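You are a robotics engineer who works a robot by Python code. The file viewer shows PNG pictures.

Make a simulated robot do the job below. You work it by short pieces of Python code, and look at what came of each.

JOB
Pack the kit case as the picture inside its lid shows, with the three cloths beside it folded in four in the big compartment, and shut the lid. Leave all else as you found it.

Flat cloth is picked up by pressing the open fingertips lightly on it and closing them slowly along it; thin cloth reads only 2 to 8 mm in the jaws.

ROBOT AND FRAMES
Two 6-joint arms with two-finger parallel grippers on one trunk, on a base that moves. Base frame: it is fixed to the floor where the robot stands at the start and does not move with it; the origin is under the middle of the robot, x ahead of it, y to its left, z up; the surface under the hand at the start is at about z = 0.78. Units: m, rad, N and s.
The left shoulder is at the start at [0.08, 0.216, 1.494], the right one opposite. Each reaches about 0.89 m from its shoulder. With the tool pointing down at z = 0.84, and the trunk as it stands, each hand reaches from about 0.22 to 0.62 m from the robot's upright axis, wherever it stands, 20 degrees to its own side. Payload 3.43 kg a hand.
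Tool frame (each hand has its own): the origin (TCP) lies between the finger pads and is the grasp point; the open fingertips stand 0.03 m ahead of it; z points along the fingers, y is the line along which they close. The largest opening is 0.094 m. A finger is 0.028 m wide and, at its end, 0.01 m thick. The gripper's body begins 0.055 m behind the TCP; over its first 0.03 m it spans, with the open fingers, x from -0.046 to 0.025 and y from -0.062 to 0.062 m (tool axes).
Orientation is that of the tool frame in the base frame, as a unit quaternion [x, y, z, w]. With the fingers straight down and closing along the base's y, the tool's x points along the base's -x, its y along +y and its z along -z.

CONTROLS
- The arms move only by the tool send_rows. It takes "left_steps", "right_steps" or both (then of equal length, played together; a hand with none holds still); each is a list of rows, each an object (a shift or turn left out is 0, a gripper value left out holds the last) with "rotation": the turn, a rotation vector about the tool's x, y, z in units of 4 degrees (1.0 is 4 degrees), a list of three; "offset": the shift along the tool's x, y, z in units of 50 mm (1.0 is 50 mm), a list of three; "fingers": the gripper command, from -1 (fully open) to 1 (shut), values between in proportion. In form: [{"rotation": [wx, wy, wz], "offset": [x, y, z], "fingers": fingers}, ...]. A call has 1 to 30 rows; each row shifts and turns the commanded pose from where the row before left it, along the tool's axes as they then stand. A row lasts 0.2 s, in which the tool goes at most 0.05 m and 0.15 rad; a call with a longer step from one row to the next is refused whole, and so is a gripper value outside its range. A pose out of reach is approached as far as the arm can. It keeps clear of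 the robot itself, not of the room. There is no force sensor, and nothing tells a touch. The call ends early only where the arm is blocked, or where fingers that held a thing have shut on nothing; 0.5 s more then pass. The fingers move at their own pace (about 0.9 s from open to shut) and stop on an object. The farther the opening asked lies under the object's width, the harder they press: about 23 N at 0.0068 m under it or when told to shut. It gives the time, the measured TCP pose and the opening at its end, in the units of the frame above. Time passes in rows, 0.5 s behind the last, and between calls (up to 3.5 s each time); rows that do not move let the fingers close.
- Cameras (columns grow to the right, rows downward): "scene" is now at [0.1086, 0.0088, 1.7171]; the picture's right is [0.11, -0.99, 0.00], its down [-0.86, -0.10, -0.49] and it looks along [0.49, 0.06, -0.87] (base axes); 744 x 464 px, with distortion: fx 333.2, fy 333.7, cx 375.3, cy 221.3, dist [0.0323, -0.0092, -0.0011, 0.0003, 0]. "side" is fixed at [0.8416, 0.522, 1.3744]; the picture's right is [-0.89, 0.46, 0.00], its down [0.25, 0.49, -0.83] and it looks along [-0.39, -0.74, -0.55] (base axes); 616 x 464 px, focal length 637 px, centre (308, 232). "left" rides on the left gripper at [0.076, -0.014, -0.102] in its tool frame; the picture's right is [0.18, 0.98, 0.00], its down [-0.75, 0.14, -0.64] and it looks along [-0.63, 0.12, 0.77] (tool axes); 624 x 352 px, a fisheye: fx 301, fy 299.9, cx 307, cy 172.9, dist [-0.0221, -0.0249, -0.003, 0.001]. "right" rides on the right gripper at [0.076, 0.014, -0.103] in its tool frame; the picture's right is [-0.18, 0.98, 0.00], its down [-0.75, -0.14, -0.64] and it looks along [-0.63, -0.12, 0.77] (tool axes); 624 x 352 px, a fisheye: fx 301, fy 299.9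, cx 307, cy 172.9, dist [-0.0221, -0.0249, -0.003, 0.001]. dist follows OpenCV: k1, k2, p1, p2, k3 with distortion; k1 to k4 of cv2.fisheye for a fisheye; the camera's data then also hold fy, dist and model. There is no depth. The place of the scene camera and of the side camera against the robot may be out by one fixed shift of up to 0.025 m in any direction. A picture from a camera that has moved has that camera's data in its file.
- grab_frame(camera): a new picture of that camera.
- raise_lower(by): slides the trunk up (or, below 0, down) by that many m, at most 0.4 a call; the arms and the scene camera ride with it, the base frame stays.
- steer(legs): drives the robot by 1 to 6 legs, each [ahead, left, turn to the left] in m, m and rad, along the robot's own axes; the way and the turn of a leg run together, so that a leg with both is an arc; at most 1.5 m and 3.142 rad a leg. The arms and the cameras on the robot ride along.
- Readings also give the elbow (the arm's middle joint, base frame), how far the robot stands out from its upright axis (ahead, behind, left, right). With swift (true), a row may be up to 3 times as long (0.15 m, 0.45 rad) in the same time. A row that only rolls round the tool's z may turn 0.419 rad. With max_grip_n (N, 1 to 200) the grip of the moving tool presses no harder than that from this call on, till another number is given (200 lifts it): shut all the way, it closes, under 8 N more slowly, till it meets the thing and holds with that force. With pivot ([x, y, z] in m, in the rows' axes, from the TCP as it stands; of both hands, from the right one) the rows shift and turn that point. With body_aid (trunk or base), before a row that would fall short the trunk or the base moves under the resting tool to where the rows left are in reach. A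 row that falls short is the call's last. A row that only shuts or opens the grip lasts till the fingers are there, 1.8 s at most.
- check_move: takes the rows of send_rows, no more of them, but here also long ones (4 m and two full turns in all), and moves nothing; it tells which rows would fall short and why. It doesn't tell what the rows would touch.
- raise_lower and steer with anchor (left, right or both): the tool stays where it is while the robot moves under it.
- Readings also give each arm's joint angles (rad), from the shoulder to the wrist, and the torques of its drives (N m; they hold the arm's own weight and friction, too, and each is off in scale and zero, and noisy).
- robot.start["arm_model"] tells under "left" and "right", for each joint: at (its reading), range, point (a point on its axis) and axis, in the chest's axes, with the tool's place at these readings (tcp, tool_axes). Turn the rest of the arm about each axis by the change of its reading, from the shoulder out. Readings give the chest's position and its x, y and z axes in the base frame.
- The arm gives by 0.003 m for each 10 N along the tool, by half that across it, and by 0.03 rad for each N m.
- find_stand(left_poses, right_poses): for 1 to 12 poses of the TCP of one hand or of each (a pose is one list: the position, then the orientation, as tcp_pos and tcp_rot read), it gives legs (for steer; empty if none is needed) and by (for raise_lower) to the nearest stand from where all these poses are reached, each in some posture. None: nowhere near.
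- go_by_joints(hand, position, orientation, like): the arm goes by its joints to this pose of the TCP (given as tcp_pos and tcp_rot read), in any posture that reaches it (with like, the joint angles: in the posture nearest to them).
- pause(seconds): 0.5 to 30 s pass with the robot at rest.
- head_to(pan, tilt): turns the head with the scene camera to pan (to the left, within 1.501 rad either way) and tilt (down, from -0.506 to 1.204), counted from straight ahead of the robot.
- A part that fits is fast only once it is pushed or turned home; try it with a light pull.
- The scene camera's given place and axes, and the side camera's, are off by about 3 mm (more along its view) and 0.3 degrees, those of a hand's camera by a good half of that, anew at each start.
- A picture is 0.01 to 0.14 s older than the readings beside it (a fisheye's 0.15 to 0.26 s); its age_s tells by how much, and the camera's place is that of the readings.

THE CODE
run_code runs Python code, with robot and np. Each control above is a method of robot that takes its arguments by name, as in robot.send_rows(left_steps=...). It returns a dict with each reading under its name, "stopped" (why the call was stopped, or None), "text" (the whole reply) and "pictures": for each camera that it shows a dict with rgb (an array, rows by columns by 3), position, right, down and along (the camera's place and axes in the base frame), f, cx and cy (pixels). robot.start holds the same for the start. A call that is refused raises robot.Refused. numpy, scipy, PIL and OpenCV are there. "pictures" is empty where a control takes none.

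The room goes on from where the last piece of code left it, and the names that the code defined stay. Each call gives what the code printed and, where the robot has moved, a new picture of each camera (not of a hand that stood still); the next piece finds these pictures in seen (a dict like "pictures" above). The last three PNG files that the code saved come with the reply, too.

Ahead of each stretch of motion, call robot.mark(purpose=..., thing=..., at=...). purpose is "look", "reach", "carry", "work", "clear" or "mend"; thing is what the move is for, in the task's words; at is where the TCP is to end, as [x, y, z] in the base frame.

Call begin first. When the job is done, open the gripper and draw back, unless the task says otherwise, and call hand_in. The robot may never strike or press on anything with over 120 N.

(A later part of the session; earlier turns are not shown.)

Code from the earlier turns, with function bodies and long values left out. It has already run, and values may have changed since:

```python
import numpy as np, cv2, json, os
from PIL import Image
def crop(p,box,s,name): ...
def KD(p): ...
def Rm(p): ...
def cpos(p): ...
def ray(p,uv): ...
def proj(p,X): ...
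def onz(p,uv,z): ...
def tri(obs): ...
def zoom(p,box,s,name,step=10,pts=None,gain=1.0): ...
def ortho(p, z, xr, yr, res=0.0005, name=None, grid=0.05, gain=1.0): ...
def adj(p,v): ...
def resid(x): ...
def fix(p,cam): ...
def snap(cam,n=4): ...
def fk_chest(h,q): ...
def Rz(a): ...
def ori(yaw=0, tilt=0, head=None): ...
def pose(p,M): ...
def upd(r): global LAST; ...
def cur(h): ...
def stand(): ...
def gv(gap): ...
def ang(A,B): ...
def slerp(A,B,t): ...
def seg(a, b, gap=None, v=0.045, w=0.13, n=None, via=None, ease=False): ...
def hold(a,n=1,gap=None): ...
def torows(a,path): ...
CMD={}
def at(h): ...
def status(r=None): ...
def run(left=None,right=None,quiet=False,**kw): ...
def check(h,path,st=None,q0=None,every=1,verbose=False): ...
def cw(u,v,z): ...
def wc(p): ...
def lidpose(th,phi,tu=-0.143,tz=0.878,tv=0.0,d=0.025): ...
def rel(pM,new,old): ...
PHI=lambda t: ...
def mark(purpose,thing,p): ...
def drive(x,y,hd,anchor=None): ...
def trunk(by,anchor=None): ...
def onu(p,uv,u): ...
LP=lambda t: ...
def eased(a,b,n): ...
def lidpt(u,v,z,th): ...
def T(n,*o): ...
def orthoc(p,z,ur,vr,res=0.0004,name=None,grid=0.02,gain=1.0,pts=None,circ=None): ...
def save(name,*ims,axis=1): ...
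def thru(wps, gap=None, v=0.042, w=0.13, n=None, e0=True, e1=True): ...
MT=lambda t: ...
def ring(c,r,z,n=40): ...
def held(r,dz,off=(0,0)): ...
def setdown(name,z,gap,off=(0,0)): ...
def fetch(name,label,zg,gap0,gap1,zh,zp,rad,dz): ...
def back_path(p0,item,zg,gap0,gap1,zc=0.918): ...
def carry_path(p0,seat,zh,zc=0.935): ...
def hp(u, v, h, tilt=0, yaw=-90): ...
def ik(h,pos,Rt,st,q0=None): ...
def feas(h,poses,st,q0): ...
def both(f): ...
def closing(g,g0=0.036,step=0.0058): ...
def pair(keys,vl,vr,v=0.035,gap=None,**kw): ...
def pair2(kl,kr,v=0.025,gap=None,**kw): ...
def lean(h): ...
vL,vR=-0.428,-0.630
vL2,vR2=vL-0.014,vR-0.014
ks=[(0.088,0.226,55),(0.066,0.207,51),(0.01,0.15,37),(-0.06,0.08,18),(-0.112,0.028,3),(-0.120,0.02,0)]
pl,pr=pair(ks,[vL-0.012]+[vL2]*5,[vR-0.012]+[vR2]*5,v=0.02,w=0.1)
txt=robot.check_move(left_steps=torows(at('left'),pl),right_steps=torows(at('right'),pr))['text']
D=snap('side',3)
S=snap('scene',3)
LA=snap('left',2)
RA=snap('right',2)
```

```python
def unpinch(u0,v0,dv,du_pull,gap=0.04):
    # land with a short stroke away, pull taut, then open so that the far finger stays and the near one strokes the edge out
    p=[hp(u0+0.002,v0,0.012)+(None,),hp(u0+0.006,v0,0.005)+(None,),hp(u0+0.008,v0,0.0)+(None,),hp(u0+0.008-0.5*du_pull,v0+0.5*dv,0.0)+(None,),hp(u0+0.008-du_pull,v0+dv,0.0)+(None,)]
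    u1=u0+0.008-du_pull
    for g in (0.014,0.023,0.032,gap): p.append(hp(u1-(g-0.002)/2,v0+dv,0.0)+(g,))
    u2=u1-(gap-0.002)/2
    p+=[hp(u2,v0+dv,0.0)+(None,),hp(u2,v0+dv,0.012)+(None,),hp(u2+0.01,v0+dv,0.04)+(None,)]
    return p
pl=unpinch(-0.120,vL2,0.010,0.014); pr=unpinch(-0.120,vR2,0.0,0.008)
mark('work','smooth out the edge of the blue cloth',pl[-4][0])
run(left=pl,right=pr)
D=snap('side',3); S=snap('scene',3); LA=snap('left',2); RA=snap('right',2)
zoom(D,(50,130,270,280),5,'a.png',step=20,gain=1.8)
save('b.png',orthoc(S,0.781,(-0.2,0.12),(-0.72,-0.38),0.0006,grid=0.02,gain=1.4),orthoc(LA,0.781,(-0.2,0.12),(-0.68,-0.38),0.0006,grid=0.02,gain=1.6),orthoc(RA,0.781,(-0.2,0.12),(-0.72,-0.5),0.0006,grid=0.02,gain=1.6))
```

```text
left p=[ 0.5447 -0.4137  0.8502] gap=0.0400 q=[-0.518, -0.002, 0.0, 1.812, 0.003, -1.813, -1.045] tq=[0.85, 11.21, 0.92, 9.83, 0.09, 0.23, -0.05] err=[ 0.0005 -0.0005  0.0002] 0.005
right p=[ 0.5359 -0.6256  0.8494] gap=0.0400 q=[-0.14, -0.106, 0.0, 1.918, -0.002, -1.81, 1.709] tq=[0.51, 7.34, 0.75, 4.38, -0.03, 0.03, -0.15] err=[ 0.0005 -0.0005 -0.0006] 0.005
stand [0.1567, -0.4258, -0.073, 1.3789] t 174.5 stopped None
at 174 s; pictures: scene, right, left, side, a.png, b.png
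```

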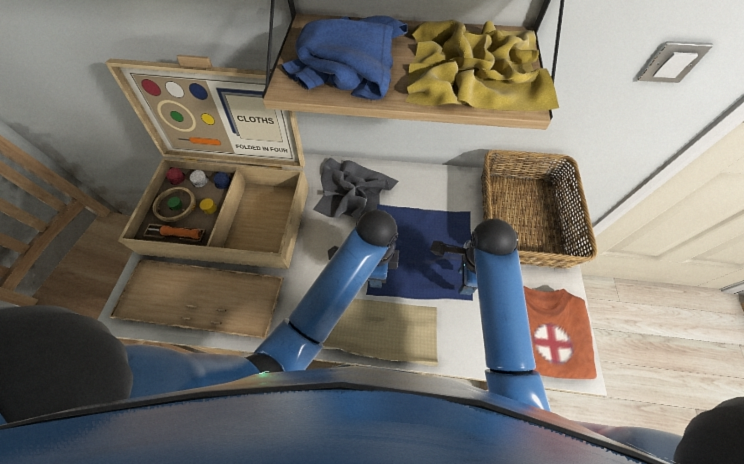

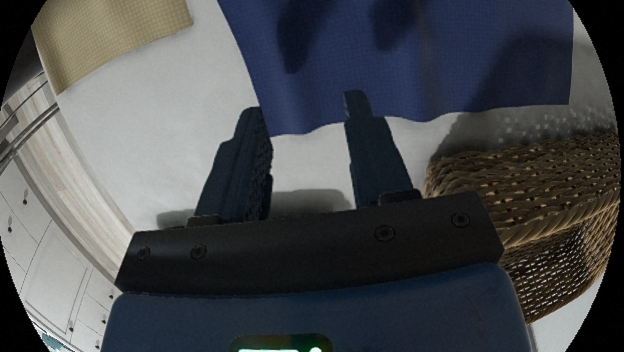

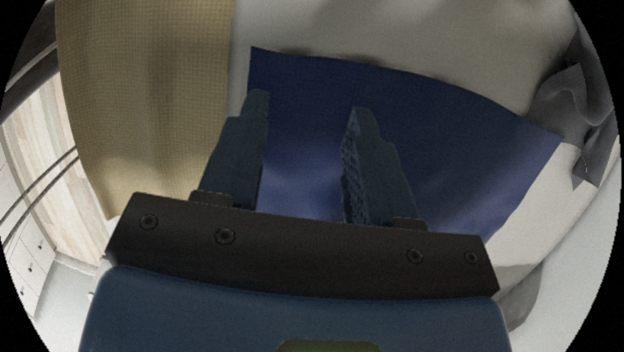

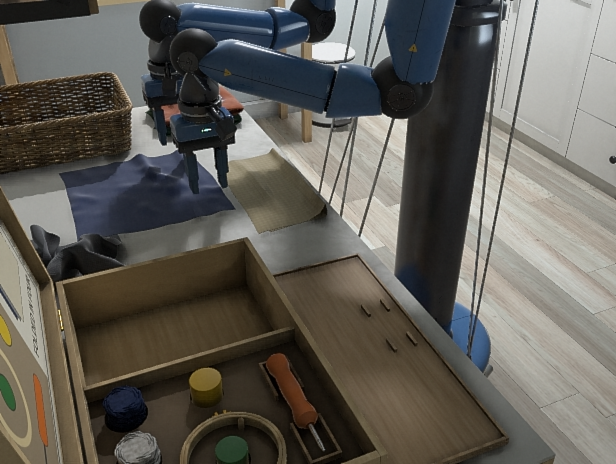

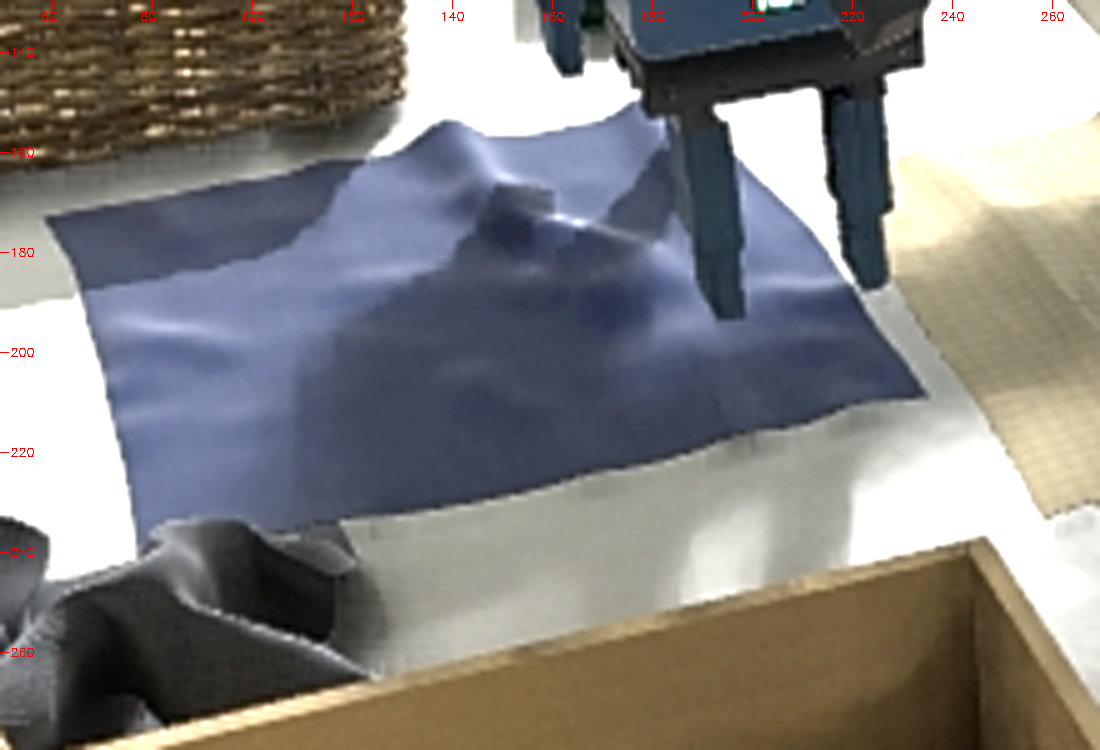

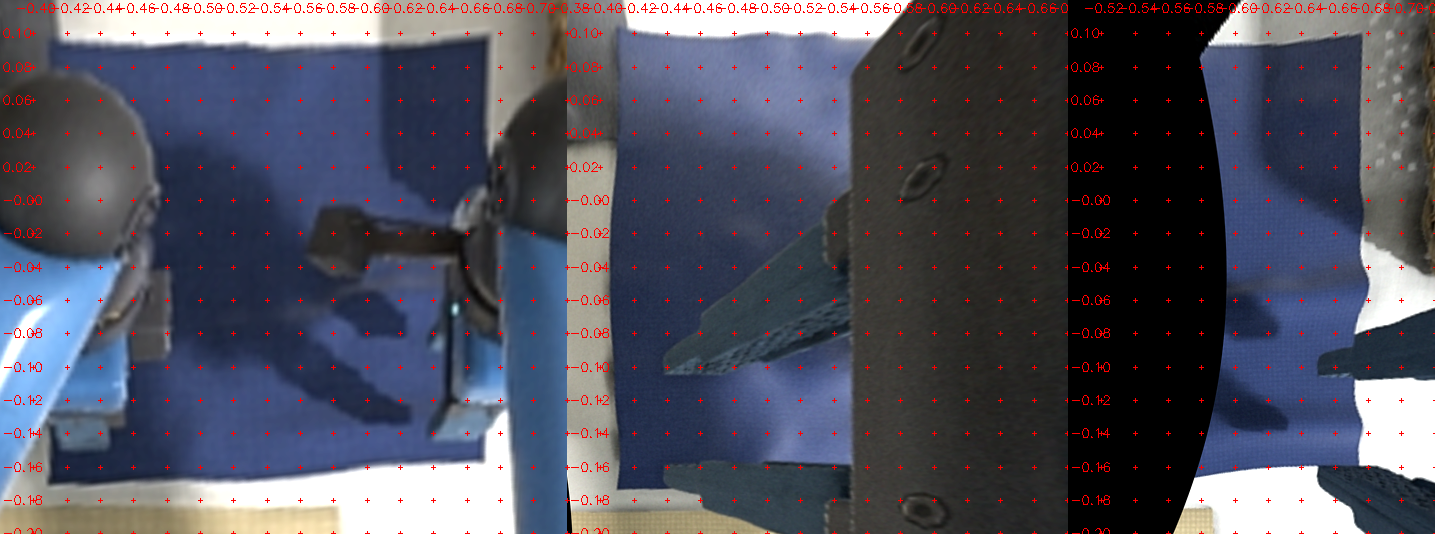

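```python
CMD.clear(); vL,vR=-0.440,-0.632
uL,uR=-0.0375,-0.034
gl,gr=hp(uL,vL,-0.001,0,-89),hp(uR,vR,-0.001,0,-89)
pl,pr=pair2([(uL-0.02,vL,0.035,0,-89),(uL,vL,0.018,0,-89),(uL,vL,-0.001,0,-89)],[(uR-0.02,vR,0.035,0,-89),(uR,vR,0.018,0,-89),(uR,vR,-0.001,0,-89)],v=0.025,gap=0.04)
check('left',pl); check('right',pr)
mark('reach','middle line of the blue cloth',gl[0])
run(left=pl+hold(gl,1),right=pr+hold(gr,1)); print(lean('left'),lean('right'))
mark('work','pinch the middle line of the blue cloth',gl[0])
run(left=closing(gl,0.04),right=closing(gr,0.04))
D=snap('side',2); LA=snap('left',2); RA=snap('right',2)
zoom(D,(50,130,270,280),4,'b.png',step=20,gain=1.8)
save('a.png',zoom(LA,(200,0,420,170),3.5,None,step=20,gain=2),zoom(RA,(200,0,420,170),3.5,None,step=20,gain=2))
```

```text
left rows 7 worst 0.0000 qmin [-0.5   0.03  0.    1.37  0.   -1.81 -1.13] qmax [-0.42  0.24  0.    1.77  0.   -1.62 -1.06] elbow zmin 1.02 max dq 0.10
right rows 7 worst 0.0000 qmin [-0.15 -0.07  0.    1.49 -0.   -1.81  1.69] qmax [-0.14  0.15  0.    1.88 -0.   -1.65  1.71] elbow zmin 1.01 max dq 0.09
left p=[ 0.6411 -0.4282  0.8113] gap=0.0400 q=[-0.426, 0.246, 0.0, 1.375, -0.002, -1.62, -1.131] tq=[0.93, 13.05, 0.87, 8.46, 0.34, 0.45, -0.08] err=[ 0.0002 -0.0002  0.0023] 0.006
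right p=[ 0.6313 -0.6194  0.8113] gap=0.0396 q=[-0.14, 0.159, 0.0, 1.494, -0.002, -1.656, 1.691] tq=[0.46, 9.72, 0.67, 3.66, 0.07, 0.25, -0.16] err=[0.0003 0.0004 0.0023] 0.005
stand [0.1567, -0.4258, -0.073, 1.3791] t 176.5 stopped None
(np.float64(0.0028284692536584433), np.float64(8.207164854918351e-05)) (np.float64(-0.001299447734712747), np.float64(-0.0042781817727465836))
left p=[ 0.641  -0.4281  0.8113] gap=0.0022 q=[-0.424, 0.243, 0.0, 1.381, 0.0, -1.616, -1.124] tq=[1.35, 13.47, 0.2, 8.58, -0.07, 0.33, -0.11] err=[ 0.0001 -0.0001  0.0023] 0.009
right p=[ 0.631  -0.6191  0.8113] gap=0.0059 q=[-0.14, 0.159, 0.0, 1.494, 0.0, -1.656, 1.684] tq=[0.63, 9.69, 0.76, 3.21, -0.01, 0.06, -0.16] err=[0.     0.0007 0.0023] 0.006
stand [0.1567, -0.4258, -0.073, 1.379] t 183.5 stopped None
at 184 s; pictures: scene, right, left, side, b.png, a.png
```

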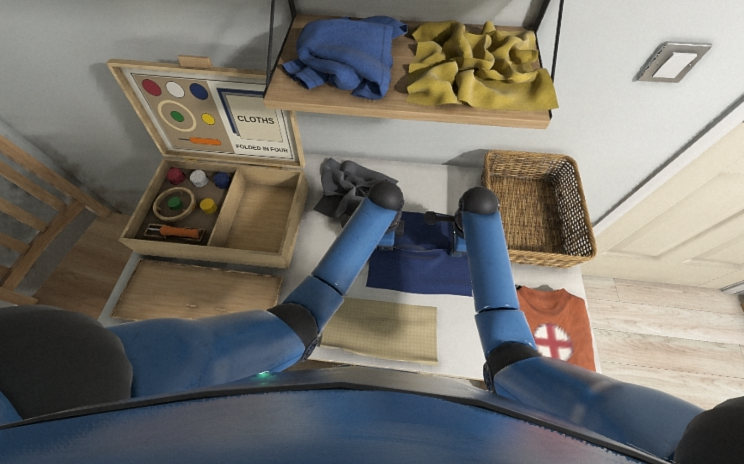

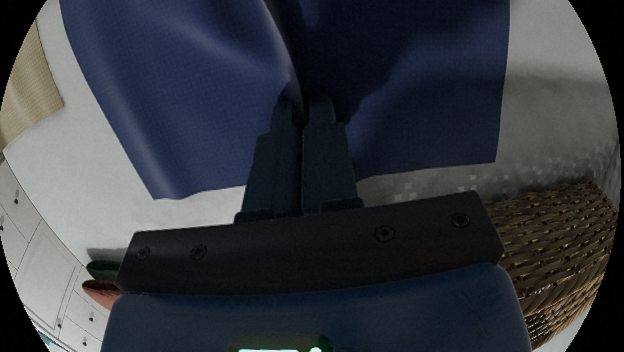

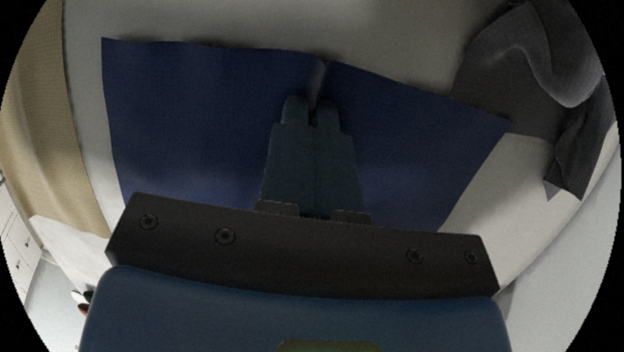

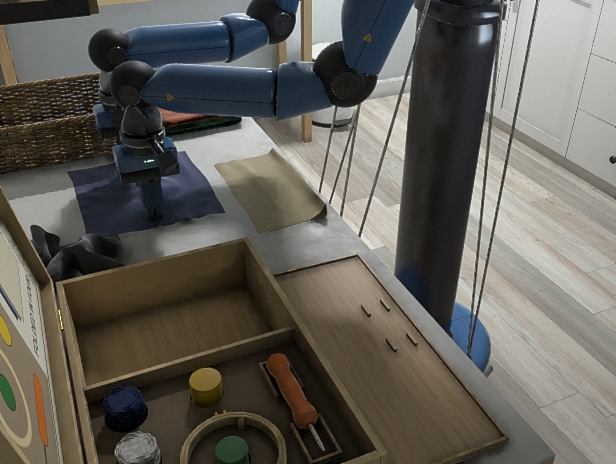

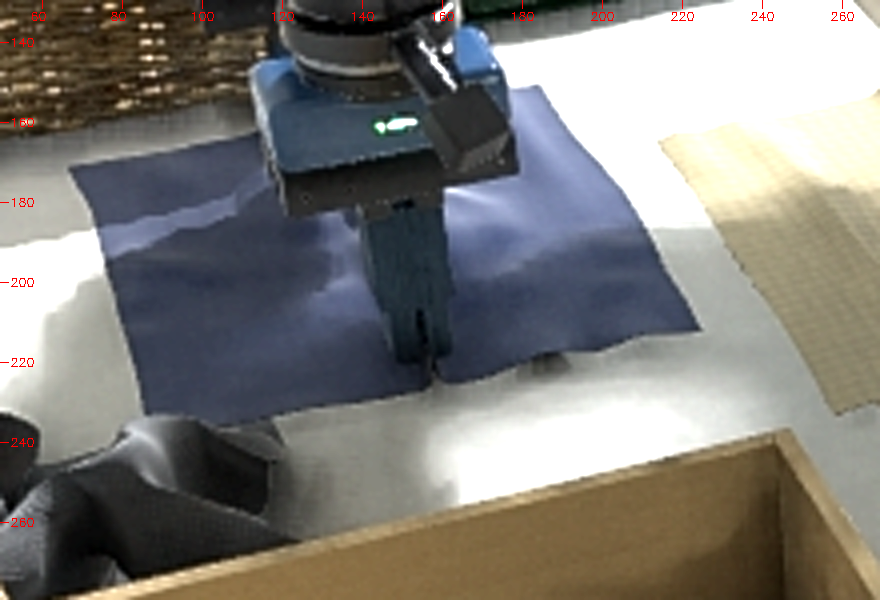

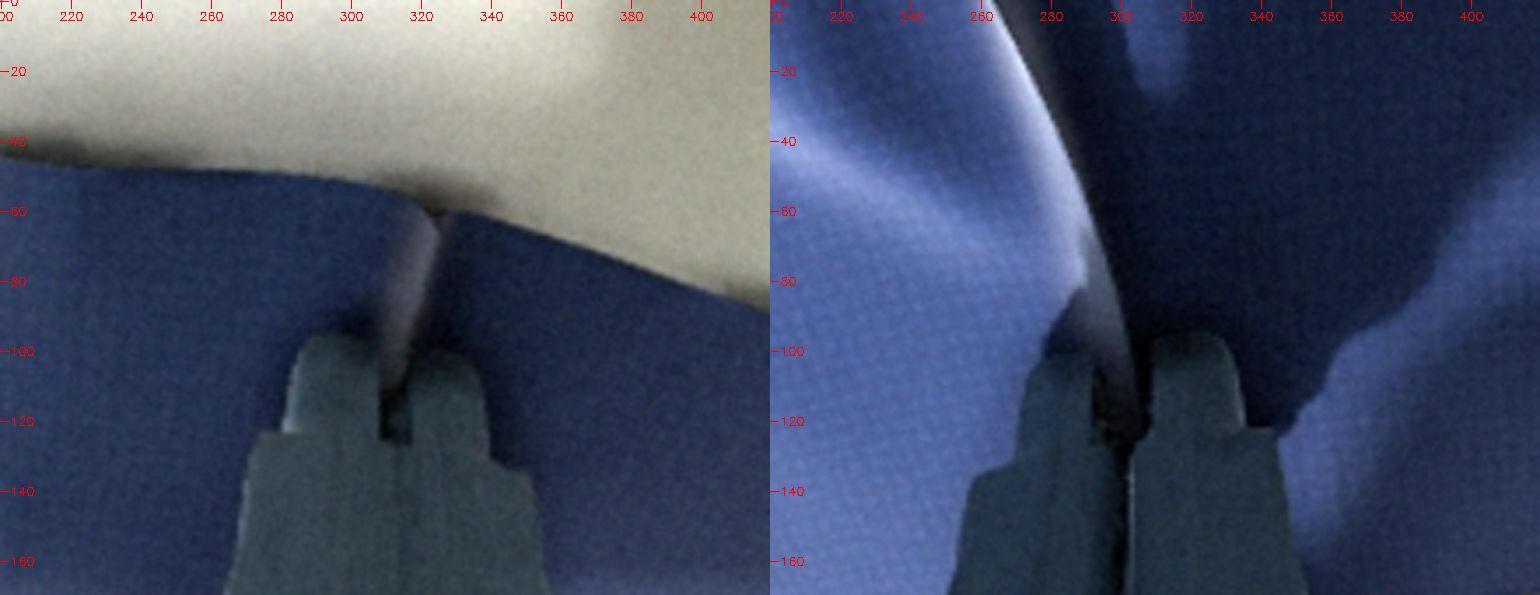

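```python
status()
```

```text
left p=[ 0.641  -0.4281  0.8113] gap=0.0022 q=[-0.424, 0.243, 0.0, 1.381, 0.0, -1.616, -1.124] tq=[1.35, 13.47, 0.2, 8.58, -0.07, 0.33, -0.11] err=[ 0.0001 -0.0001  0.0023] 0.009
right p=[ 0.631  -0.6191  0.8113] gap=0.0059 q=[-0.14, 0.159, 0.0, 1.494, 0.0, -1.656, 1.684] tq=[0.63, 9.69, 0.76, 3.21, -0.01, 0.06, -0.16] err=[0.     0.0007 0.0023] 0.006
stand [0.1567, -0.4258, -0.073, 1.379] t 183.5 stopped None
at 184 s; pictures: none, as the robot has not moved
```

```python
print(vL,vR,uL,uR,gl,gr)
sc=snap('scene'); sd=snap('side'); pl=snap('left'); pr=snap('right')
Image.fromarray(cv2.resize(sc['rgb'],None,fx=2,fy=2,interpolation=cv2.INTER_CUBIC)).save('a.png')
Image.fromarray(cv2.resize(sd['rgb'],None,fx=2,fy=2,interpolation=cv2.INTER_CUBIC)).save('b.png')
save('c.png',pl['rgb'],pr['rgb'],axis=0)
```

```text
-0.44 -0.632 -0.0375 -0.034 (array([ 0.6409, -0.428 ,  0.809 ]), array([[ 0.0523,  0.9986,  0.    ],
       [ 0.9986, -0.0523,  0.    ],
       [ 0.    ,  0.    , -1.    ]])) (array([ 0.631 , -0.6198,  0.809 ]), array([[ 0.0523,  0.9986,  0.    ],
       [ 0.9986, -0.0523,  0.    ],
       [ 0.    ,  0.    , -1.    ]]))
at 184 s; pictures: a.png, b.png, c.png
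```

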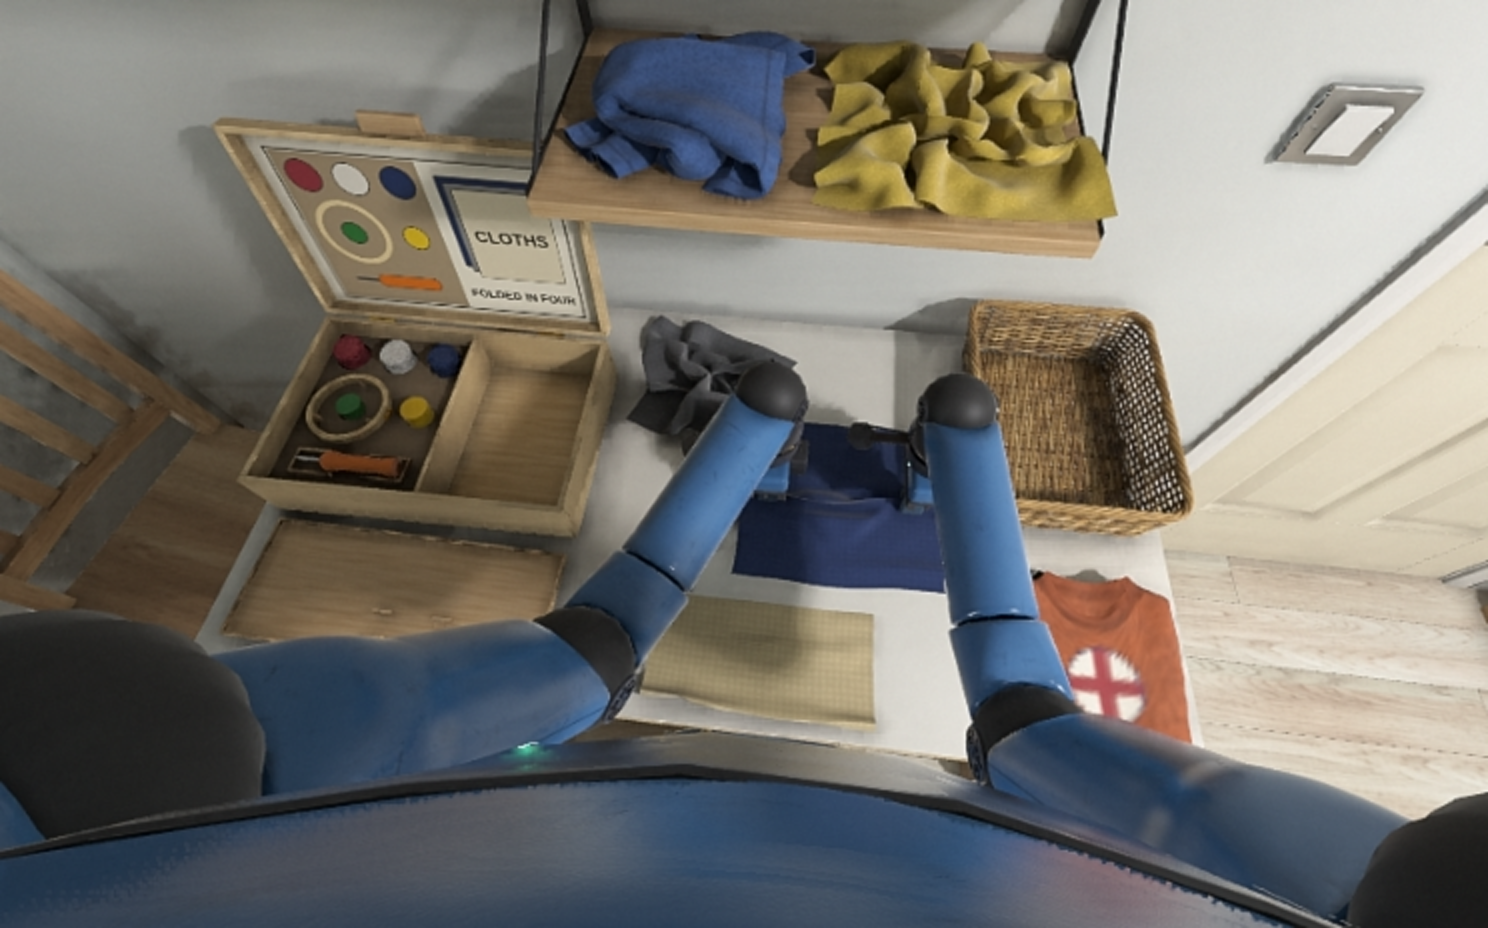

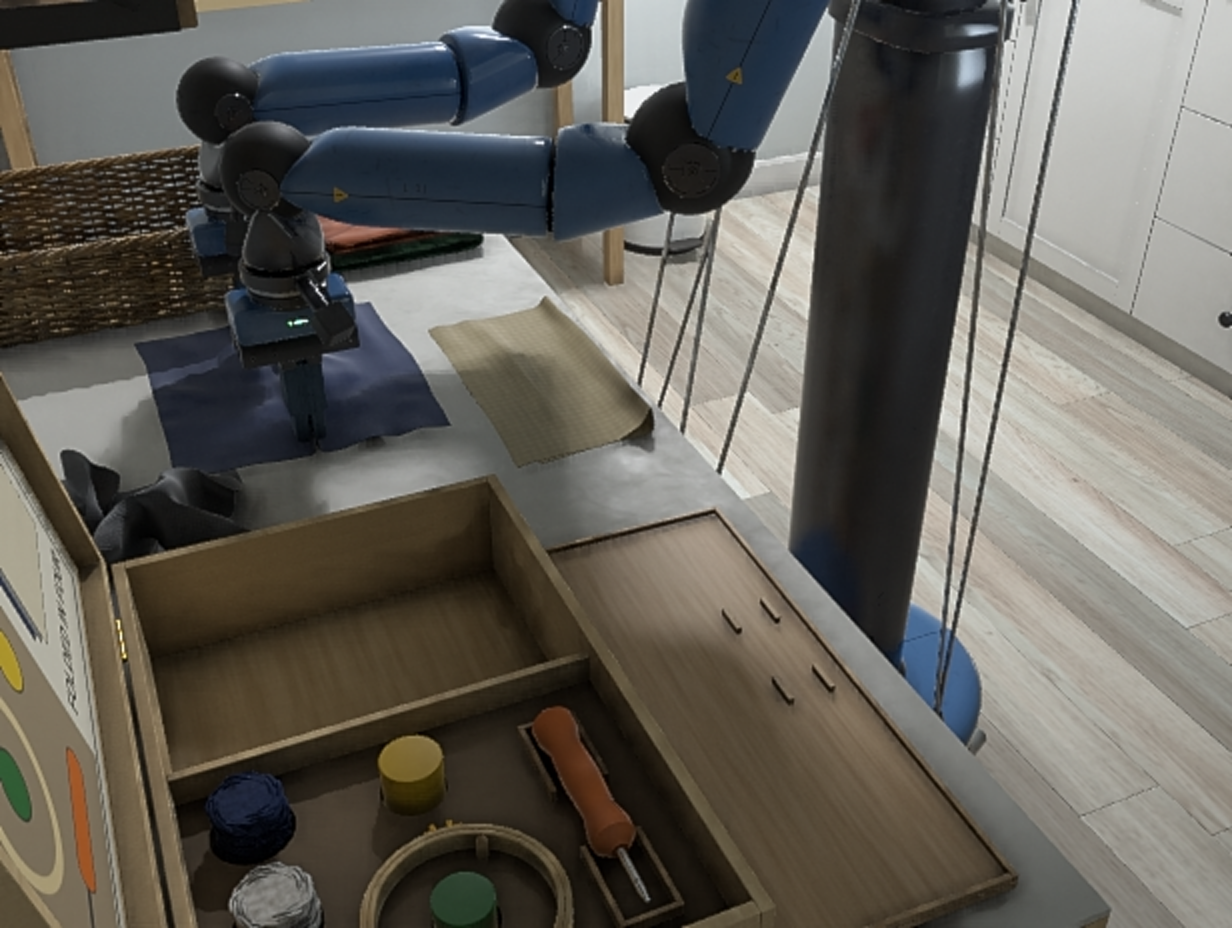

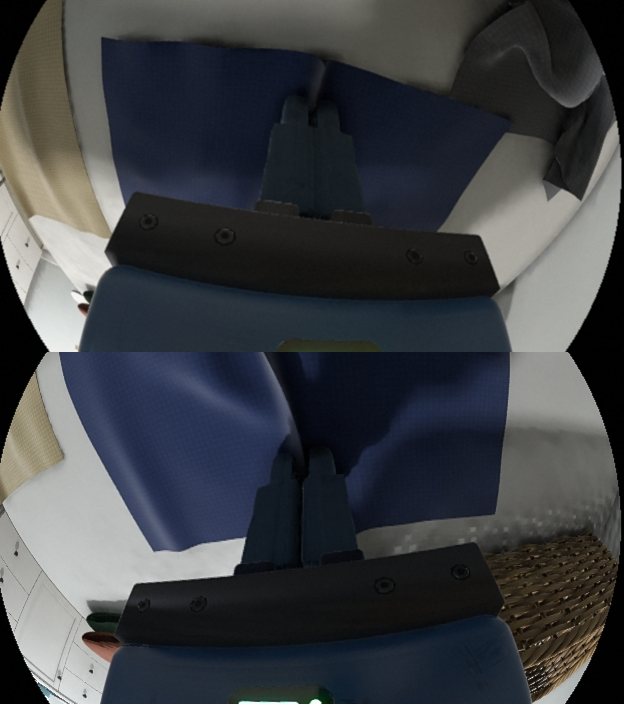

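```python
kl=[(uL,vL,0.02,0,-89),(uL+0.002,vL+0.004,0.07,5,-89.3),(-0.026,vL+0.025,0.118,12,-89.8),(-0.004,vL+0.06,0.130,17,-90)]
kr=[(uR,vR,0.02,0,-89),(uR+0.001,vR+0.004,0.07,5,-89.3),(-0.025,vR+0.025,0.118,12,-89.8),(-0.004,vR+0.06,0.130,17,-90)]
pl,pr=pair2(kl,kr,v=0.028)
check('left',pl);check('right',pr)
mark('work','blue cloth: first fold',pl[-1][0])
r=run(left=pl,right=pr)
sc=snap('scene'); sd=snap('side'); pL=snap('left'); pR=snap('right')
zoom(sc,(280,130,560,380),4,'a.png',gain=1.3)
zoom(sd,(20,40,360,280),4,'b.png',gain=1.5)
save('c.png',pL['rgb'],pR['rgb'],axis=0)
```

```text
left rows 8 worst 0.0000 qmin [-0.43  0.14  0.    1.42 -0.1  -1.82 -1.28] qmax [-0.32  0.24  0.    1.89  0.   -1.66 -1.13] elbow zmin 1.03 max dq 0.11
right rows 8 worst 0.0000 qmin [-0.31  0.11  0.    1.54 -0.09 -1.82  1.69] qmax [-0.14  0.15  0.    1.93 -0.   -1.69  1.85] elbow zmin 1.02 max dq 0.11
left p=[ 0.6693 -0.3703  0.9386] gap=0.0022 q=[-0.325, 0.14, 0.0, 1.897, -0.099, -1.751, -1.274] tq=[0.65, 12.5, 0.78, 9.65, 0.11, 0.59, -0.05] err=[-0.0005 -0.0004 -0.0001] 0.005
right p=[ 0.6568 -0.5613  0.9386] gap=0.0022 q=[-0.304, 0.143, 0.0, 1.894, -0.084, -1.758, 1.838] tq=[0.24, 11.03, 0.8, 4.87, -0.14, 0.48, -0.11] err=[ 0.0004  0.0001 -0.0001] 0.009
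stand [0.1567, -0.4258, -0.073, 1.3789] t 185.7 stopped None
at 187 s; pictures: scene, right, left, side, a.png, b.png, c.png
```

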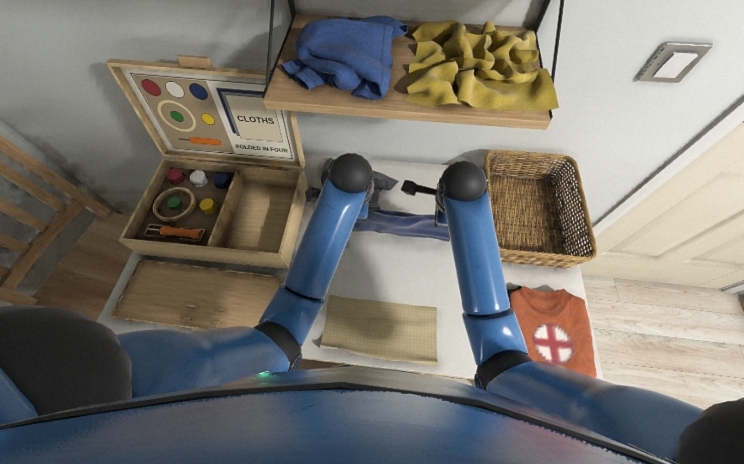

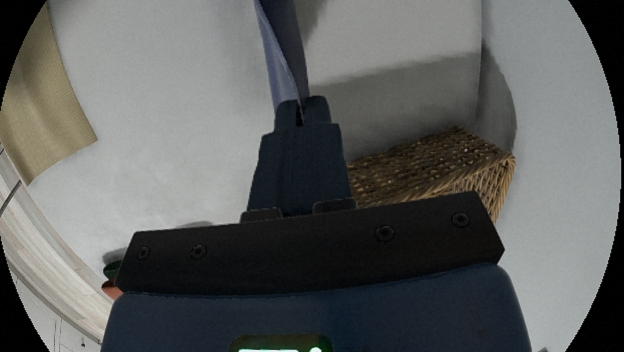

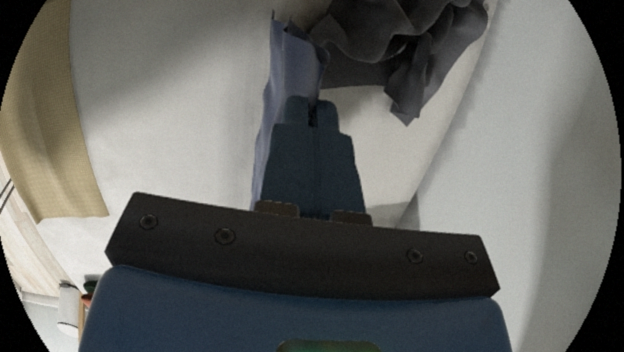

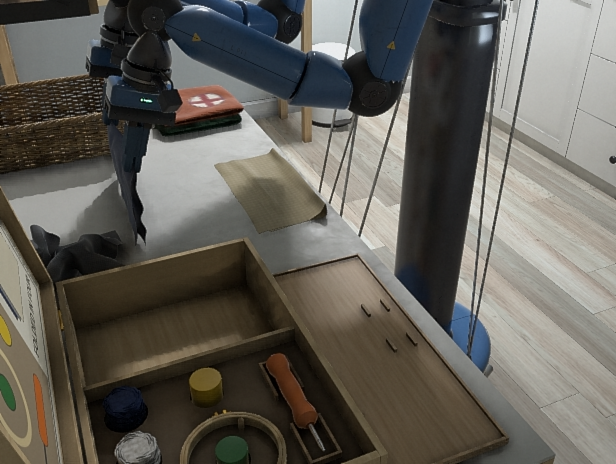

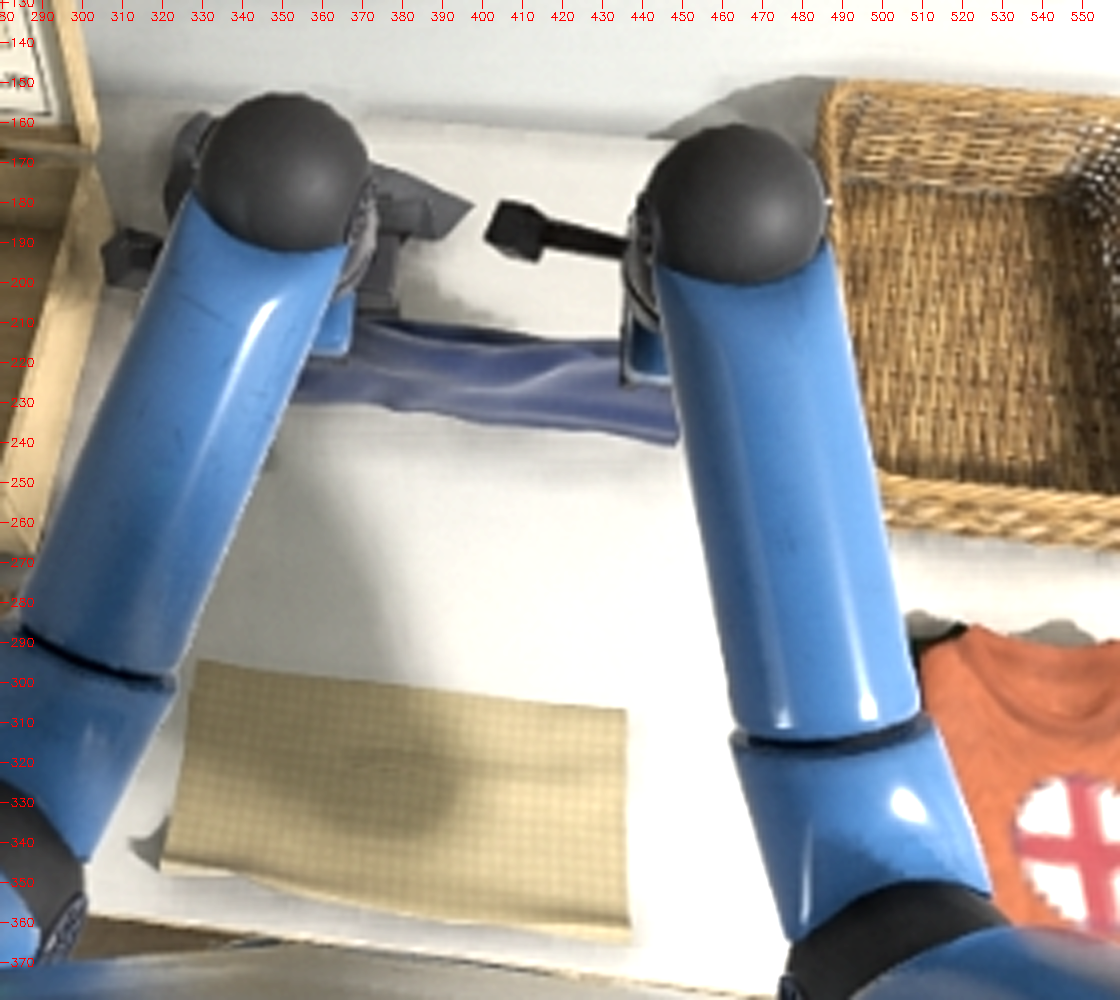

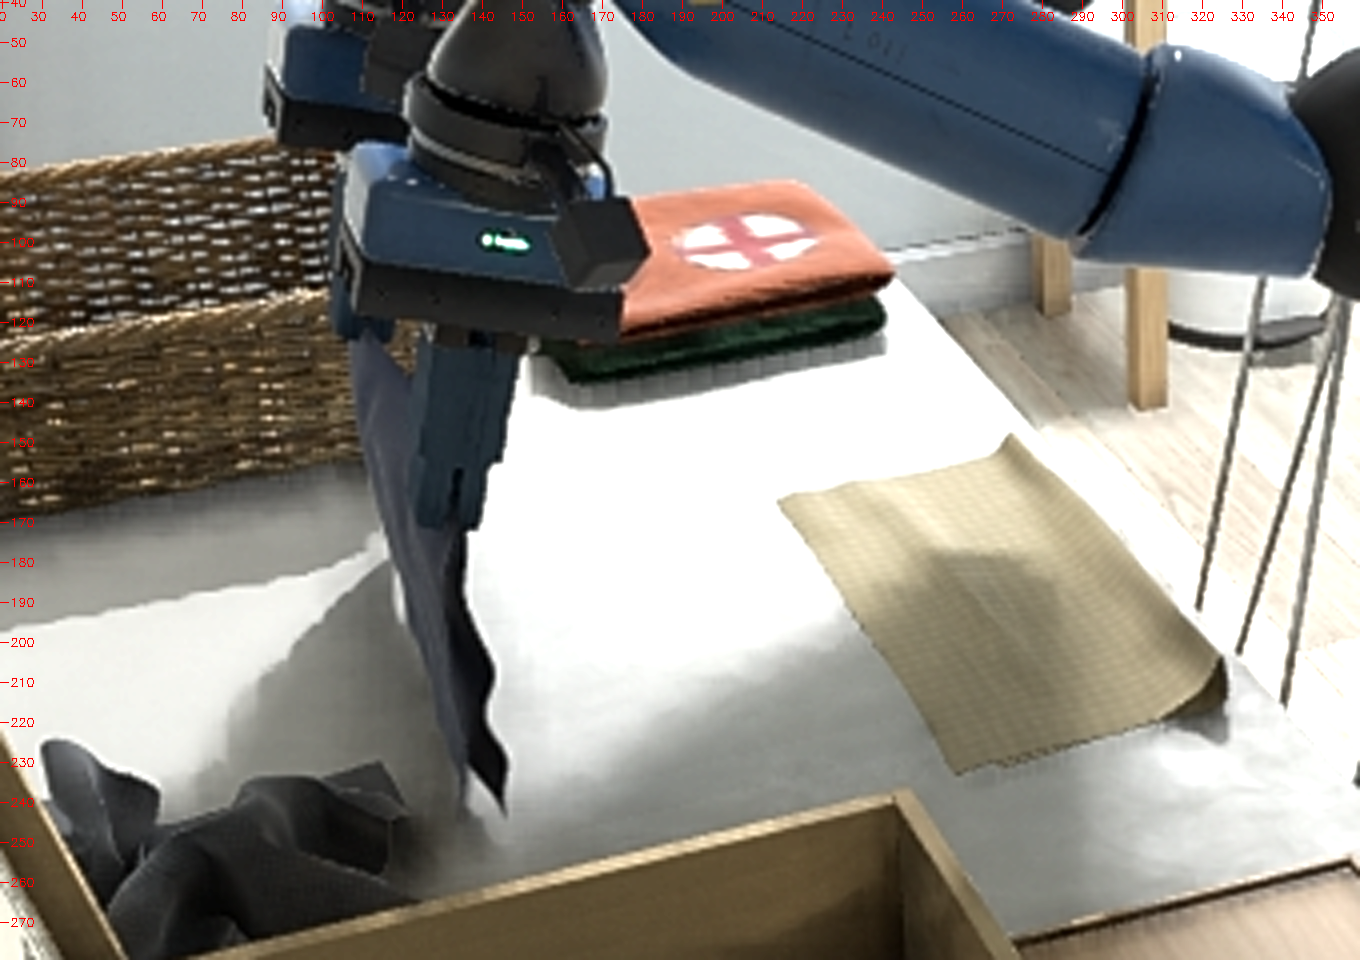

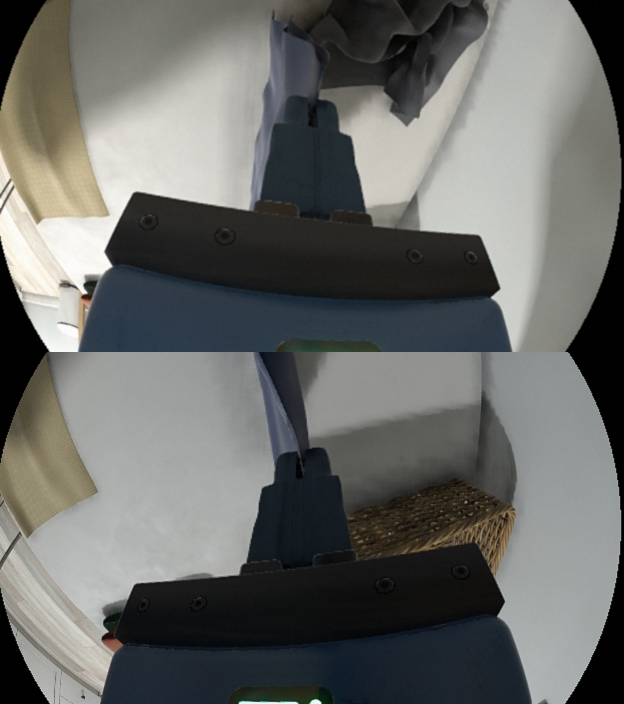

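```python
print(wc(tri([(sd,(146,244)),(pL,(273,12))])[0]) if False else '')
try:
    T('near corner',(sd,(146,244)),(pL,(273,12))); T('far corner',(sd,(136,240)),(pL,(284,22)))
except Exception as e: print(e)
vl,vr=vL+0.06,vR+0.06
keys=[(-0.014,0.114,19),(-0.036,0.090,22),(-0.075,0.052,28),(-0.108,0.023,34),(-0.128,0.013,37)]
pl,pr=pair(keys,vl,vr,v=0.025)
ql=check('left',pl);qr=check('right',pr); print(ql,qr)
def back(pose,d,up=0,gap=None): return (pose[0]-d*pose[1][:,2]+np.array([0,0,up]),pose[1],gap)
def release(pl,g=0.018):
    e=pl[-1]
    return [(e[0],e[1],g),(e[0],e[1],g),back(e,0.008),back(e,0.022),back(e,0.04,0.008)]
print(robot.check_move(left_steps=torows(at('left'),pl+release(pl)),right_steps=torows(at('right'),pr+release(pr)))['text'])
```

```text
near corner [ 0.6792 -0.3376  0.7923] [-0.0056 -0.3471  0.7923] [[-0.7, -0.1], [-1.1, -0.5]]
far corner [ 0.6898 -0.3458  0.7979] [ 0.0056 -0.3546  0.7979] [[0.7, 0.1], [1.4, 0.6]]
left rows 9 worst 0.0000 qmin [-0.62 -0.39  0.    1.91 -0.43 -1.69 -1.26] qmax [-0.33  0.1   0.    1.96 -0.11 -1.03 -0.82] elbow zmin 1.01 max dq 0.11
right rows 9 worst 0.0000 qmin [-0.59 -0.4   0.    1.91 -0.41 -1.69  1.86] qmax [-0.32  0.09  0.    1.96 -0.1  -1.01  2.29] elbow zmin 1.01 max dq 0.11
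[-0.6238 -0.3939  0.      1.9247 -0.4256 -1.0254 -0.8152] [-0.5938 -0.4038  0.      1.9316 -0.4073 -1.0079  2.2886]
every row is in reach
at 187 s; pictures: scene, side
```

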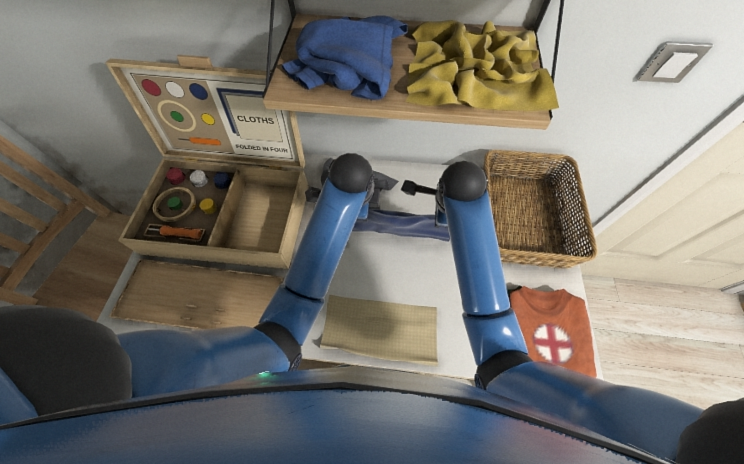

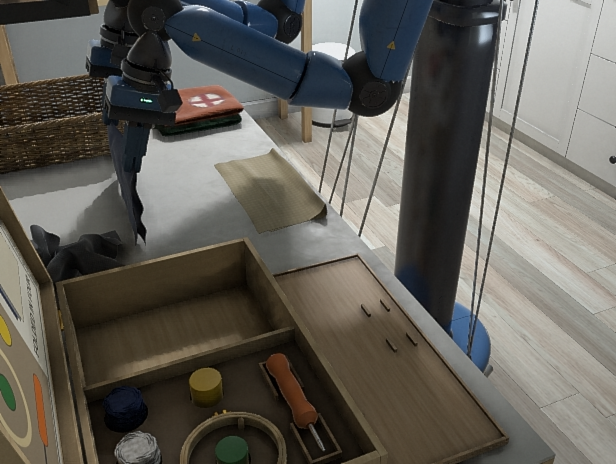

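```python
mark('work','blue cloth: first fold',pl[-1][0])
r=run(left=pl,right=pr)
sc=snap('scene'); sd=snap('side'); pL=snap('left'); pR=snap('right')
zoom(sc,(280,130,560,380),4,'a.png',gain=1.3)
zoom(sd,(20,40,360,280),4,'b.png',gain=1.5)
```

```text
left p=[ 0.5368 -0.3602  0.8169] gap=0.0022 q=[-0.623, -0.394, 0.0, 1.925, -0.428, -1.023, -0.817] tq=[1.22, 4.07, 0.61, 10.91, -0.15, 0.64, -0.13] err=[ 0.      0.0004 -0.0001] 0.005
right p=[ 0.5234 -0.5521  0.8176] gap=0.0022 q=[-0.581, -0.401, 0.0, 1.937, -0.386, -1.012, 2.264] tq=[0.87, 2.59, 0.79, 4.97, -0.46, 0.68, -0.1] err=[-0.      0.      0.0006] 0.010
stand [0.1567, -0.4258, -0.073, 1.3789] t 188.9 stopped None
at 189 s; pictures: scene, right, left, side, a.png, b.png
```

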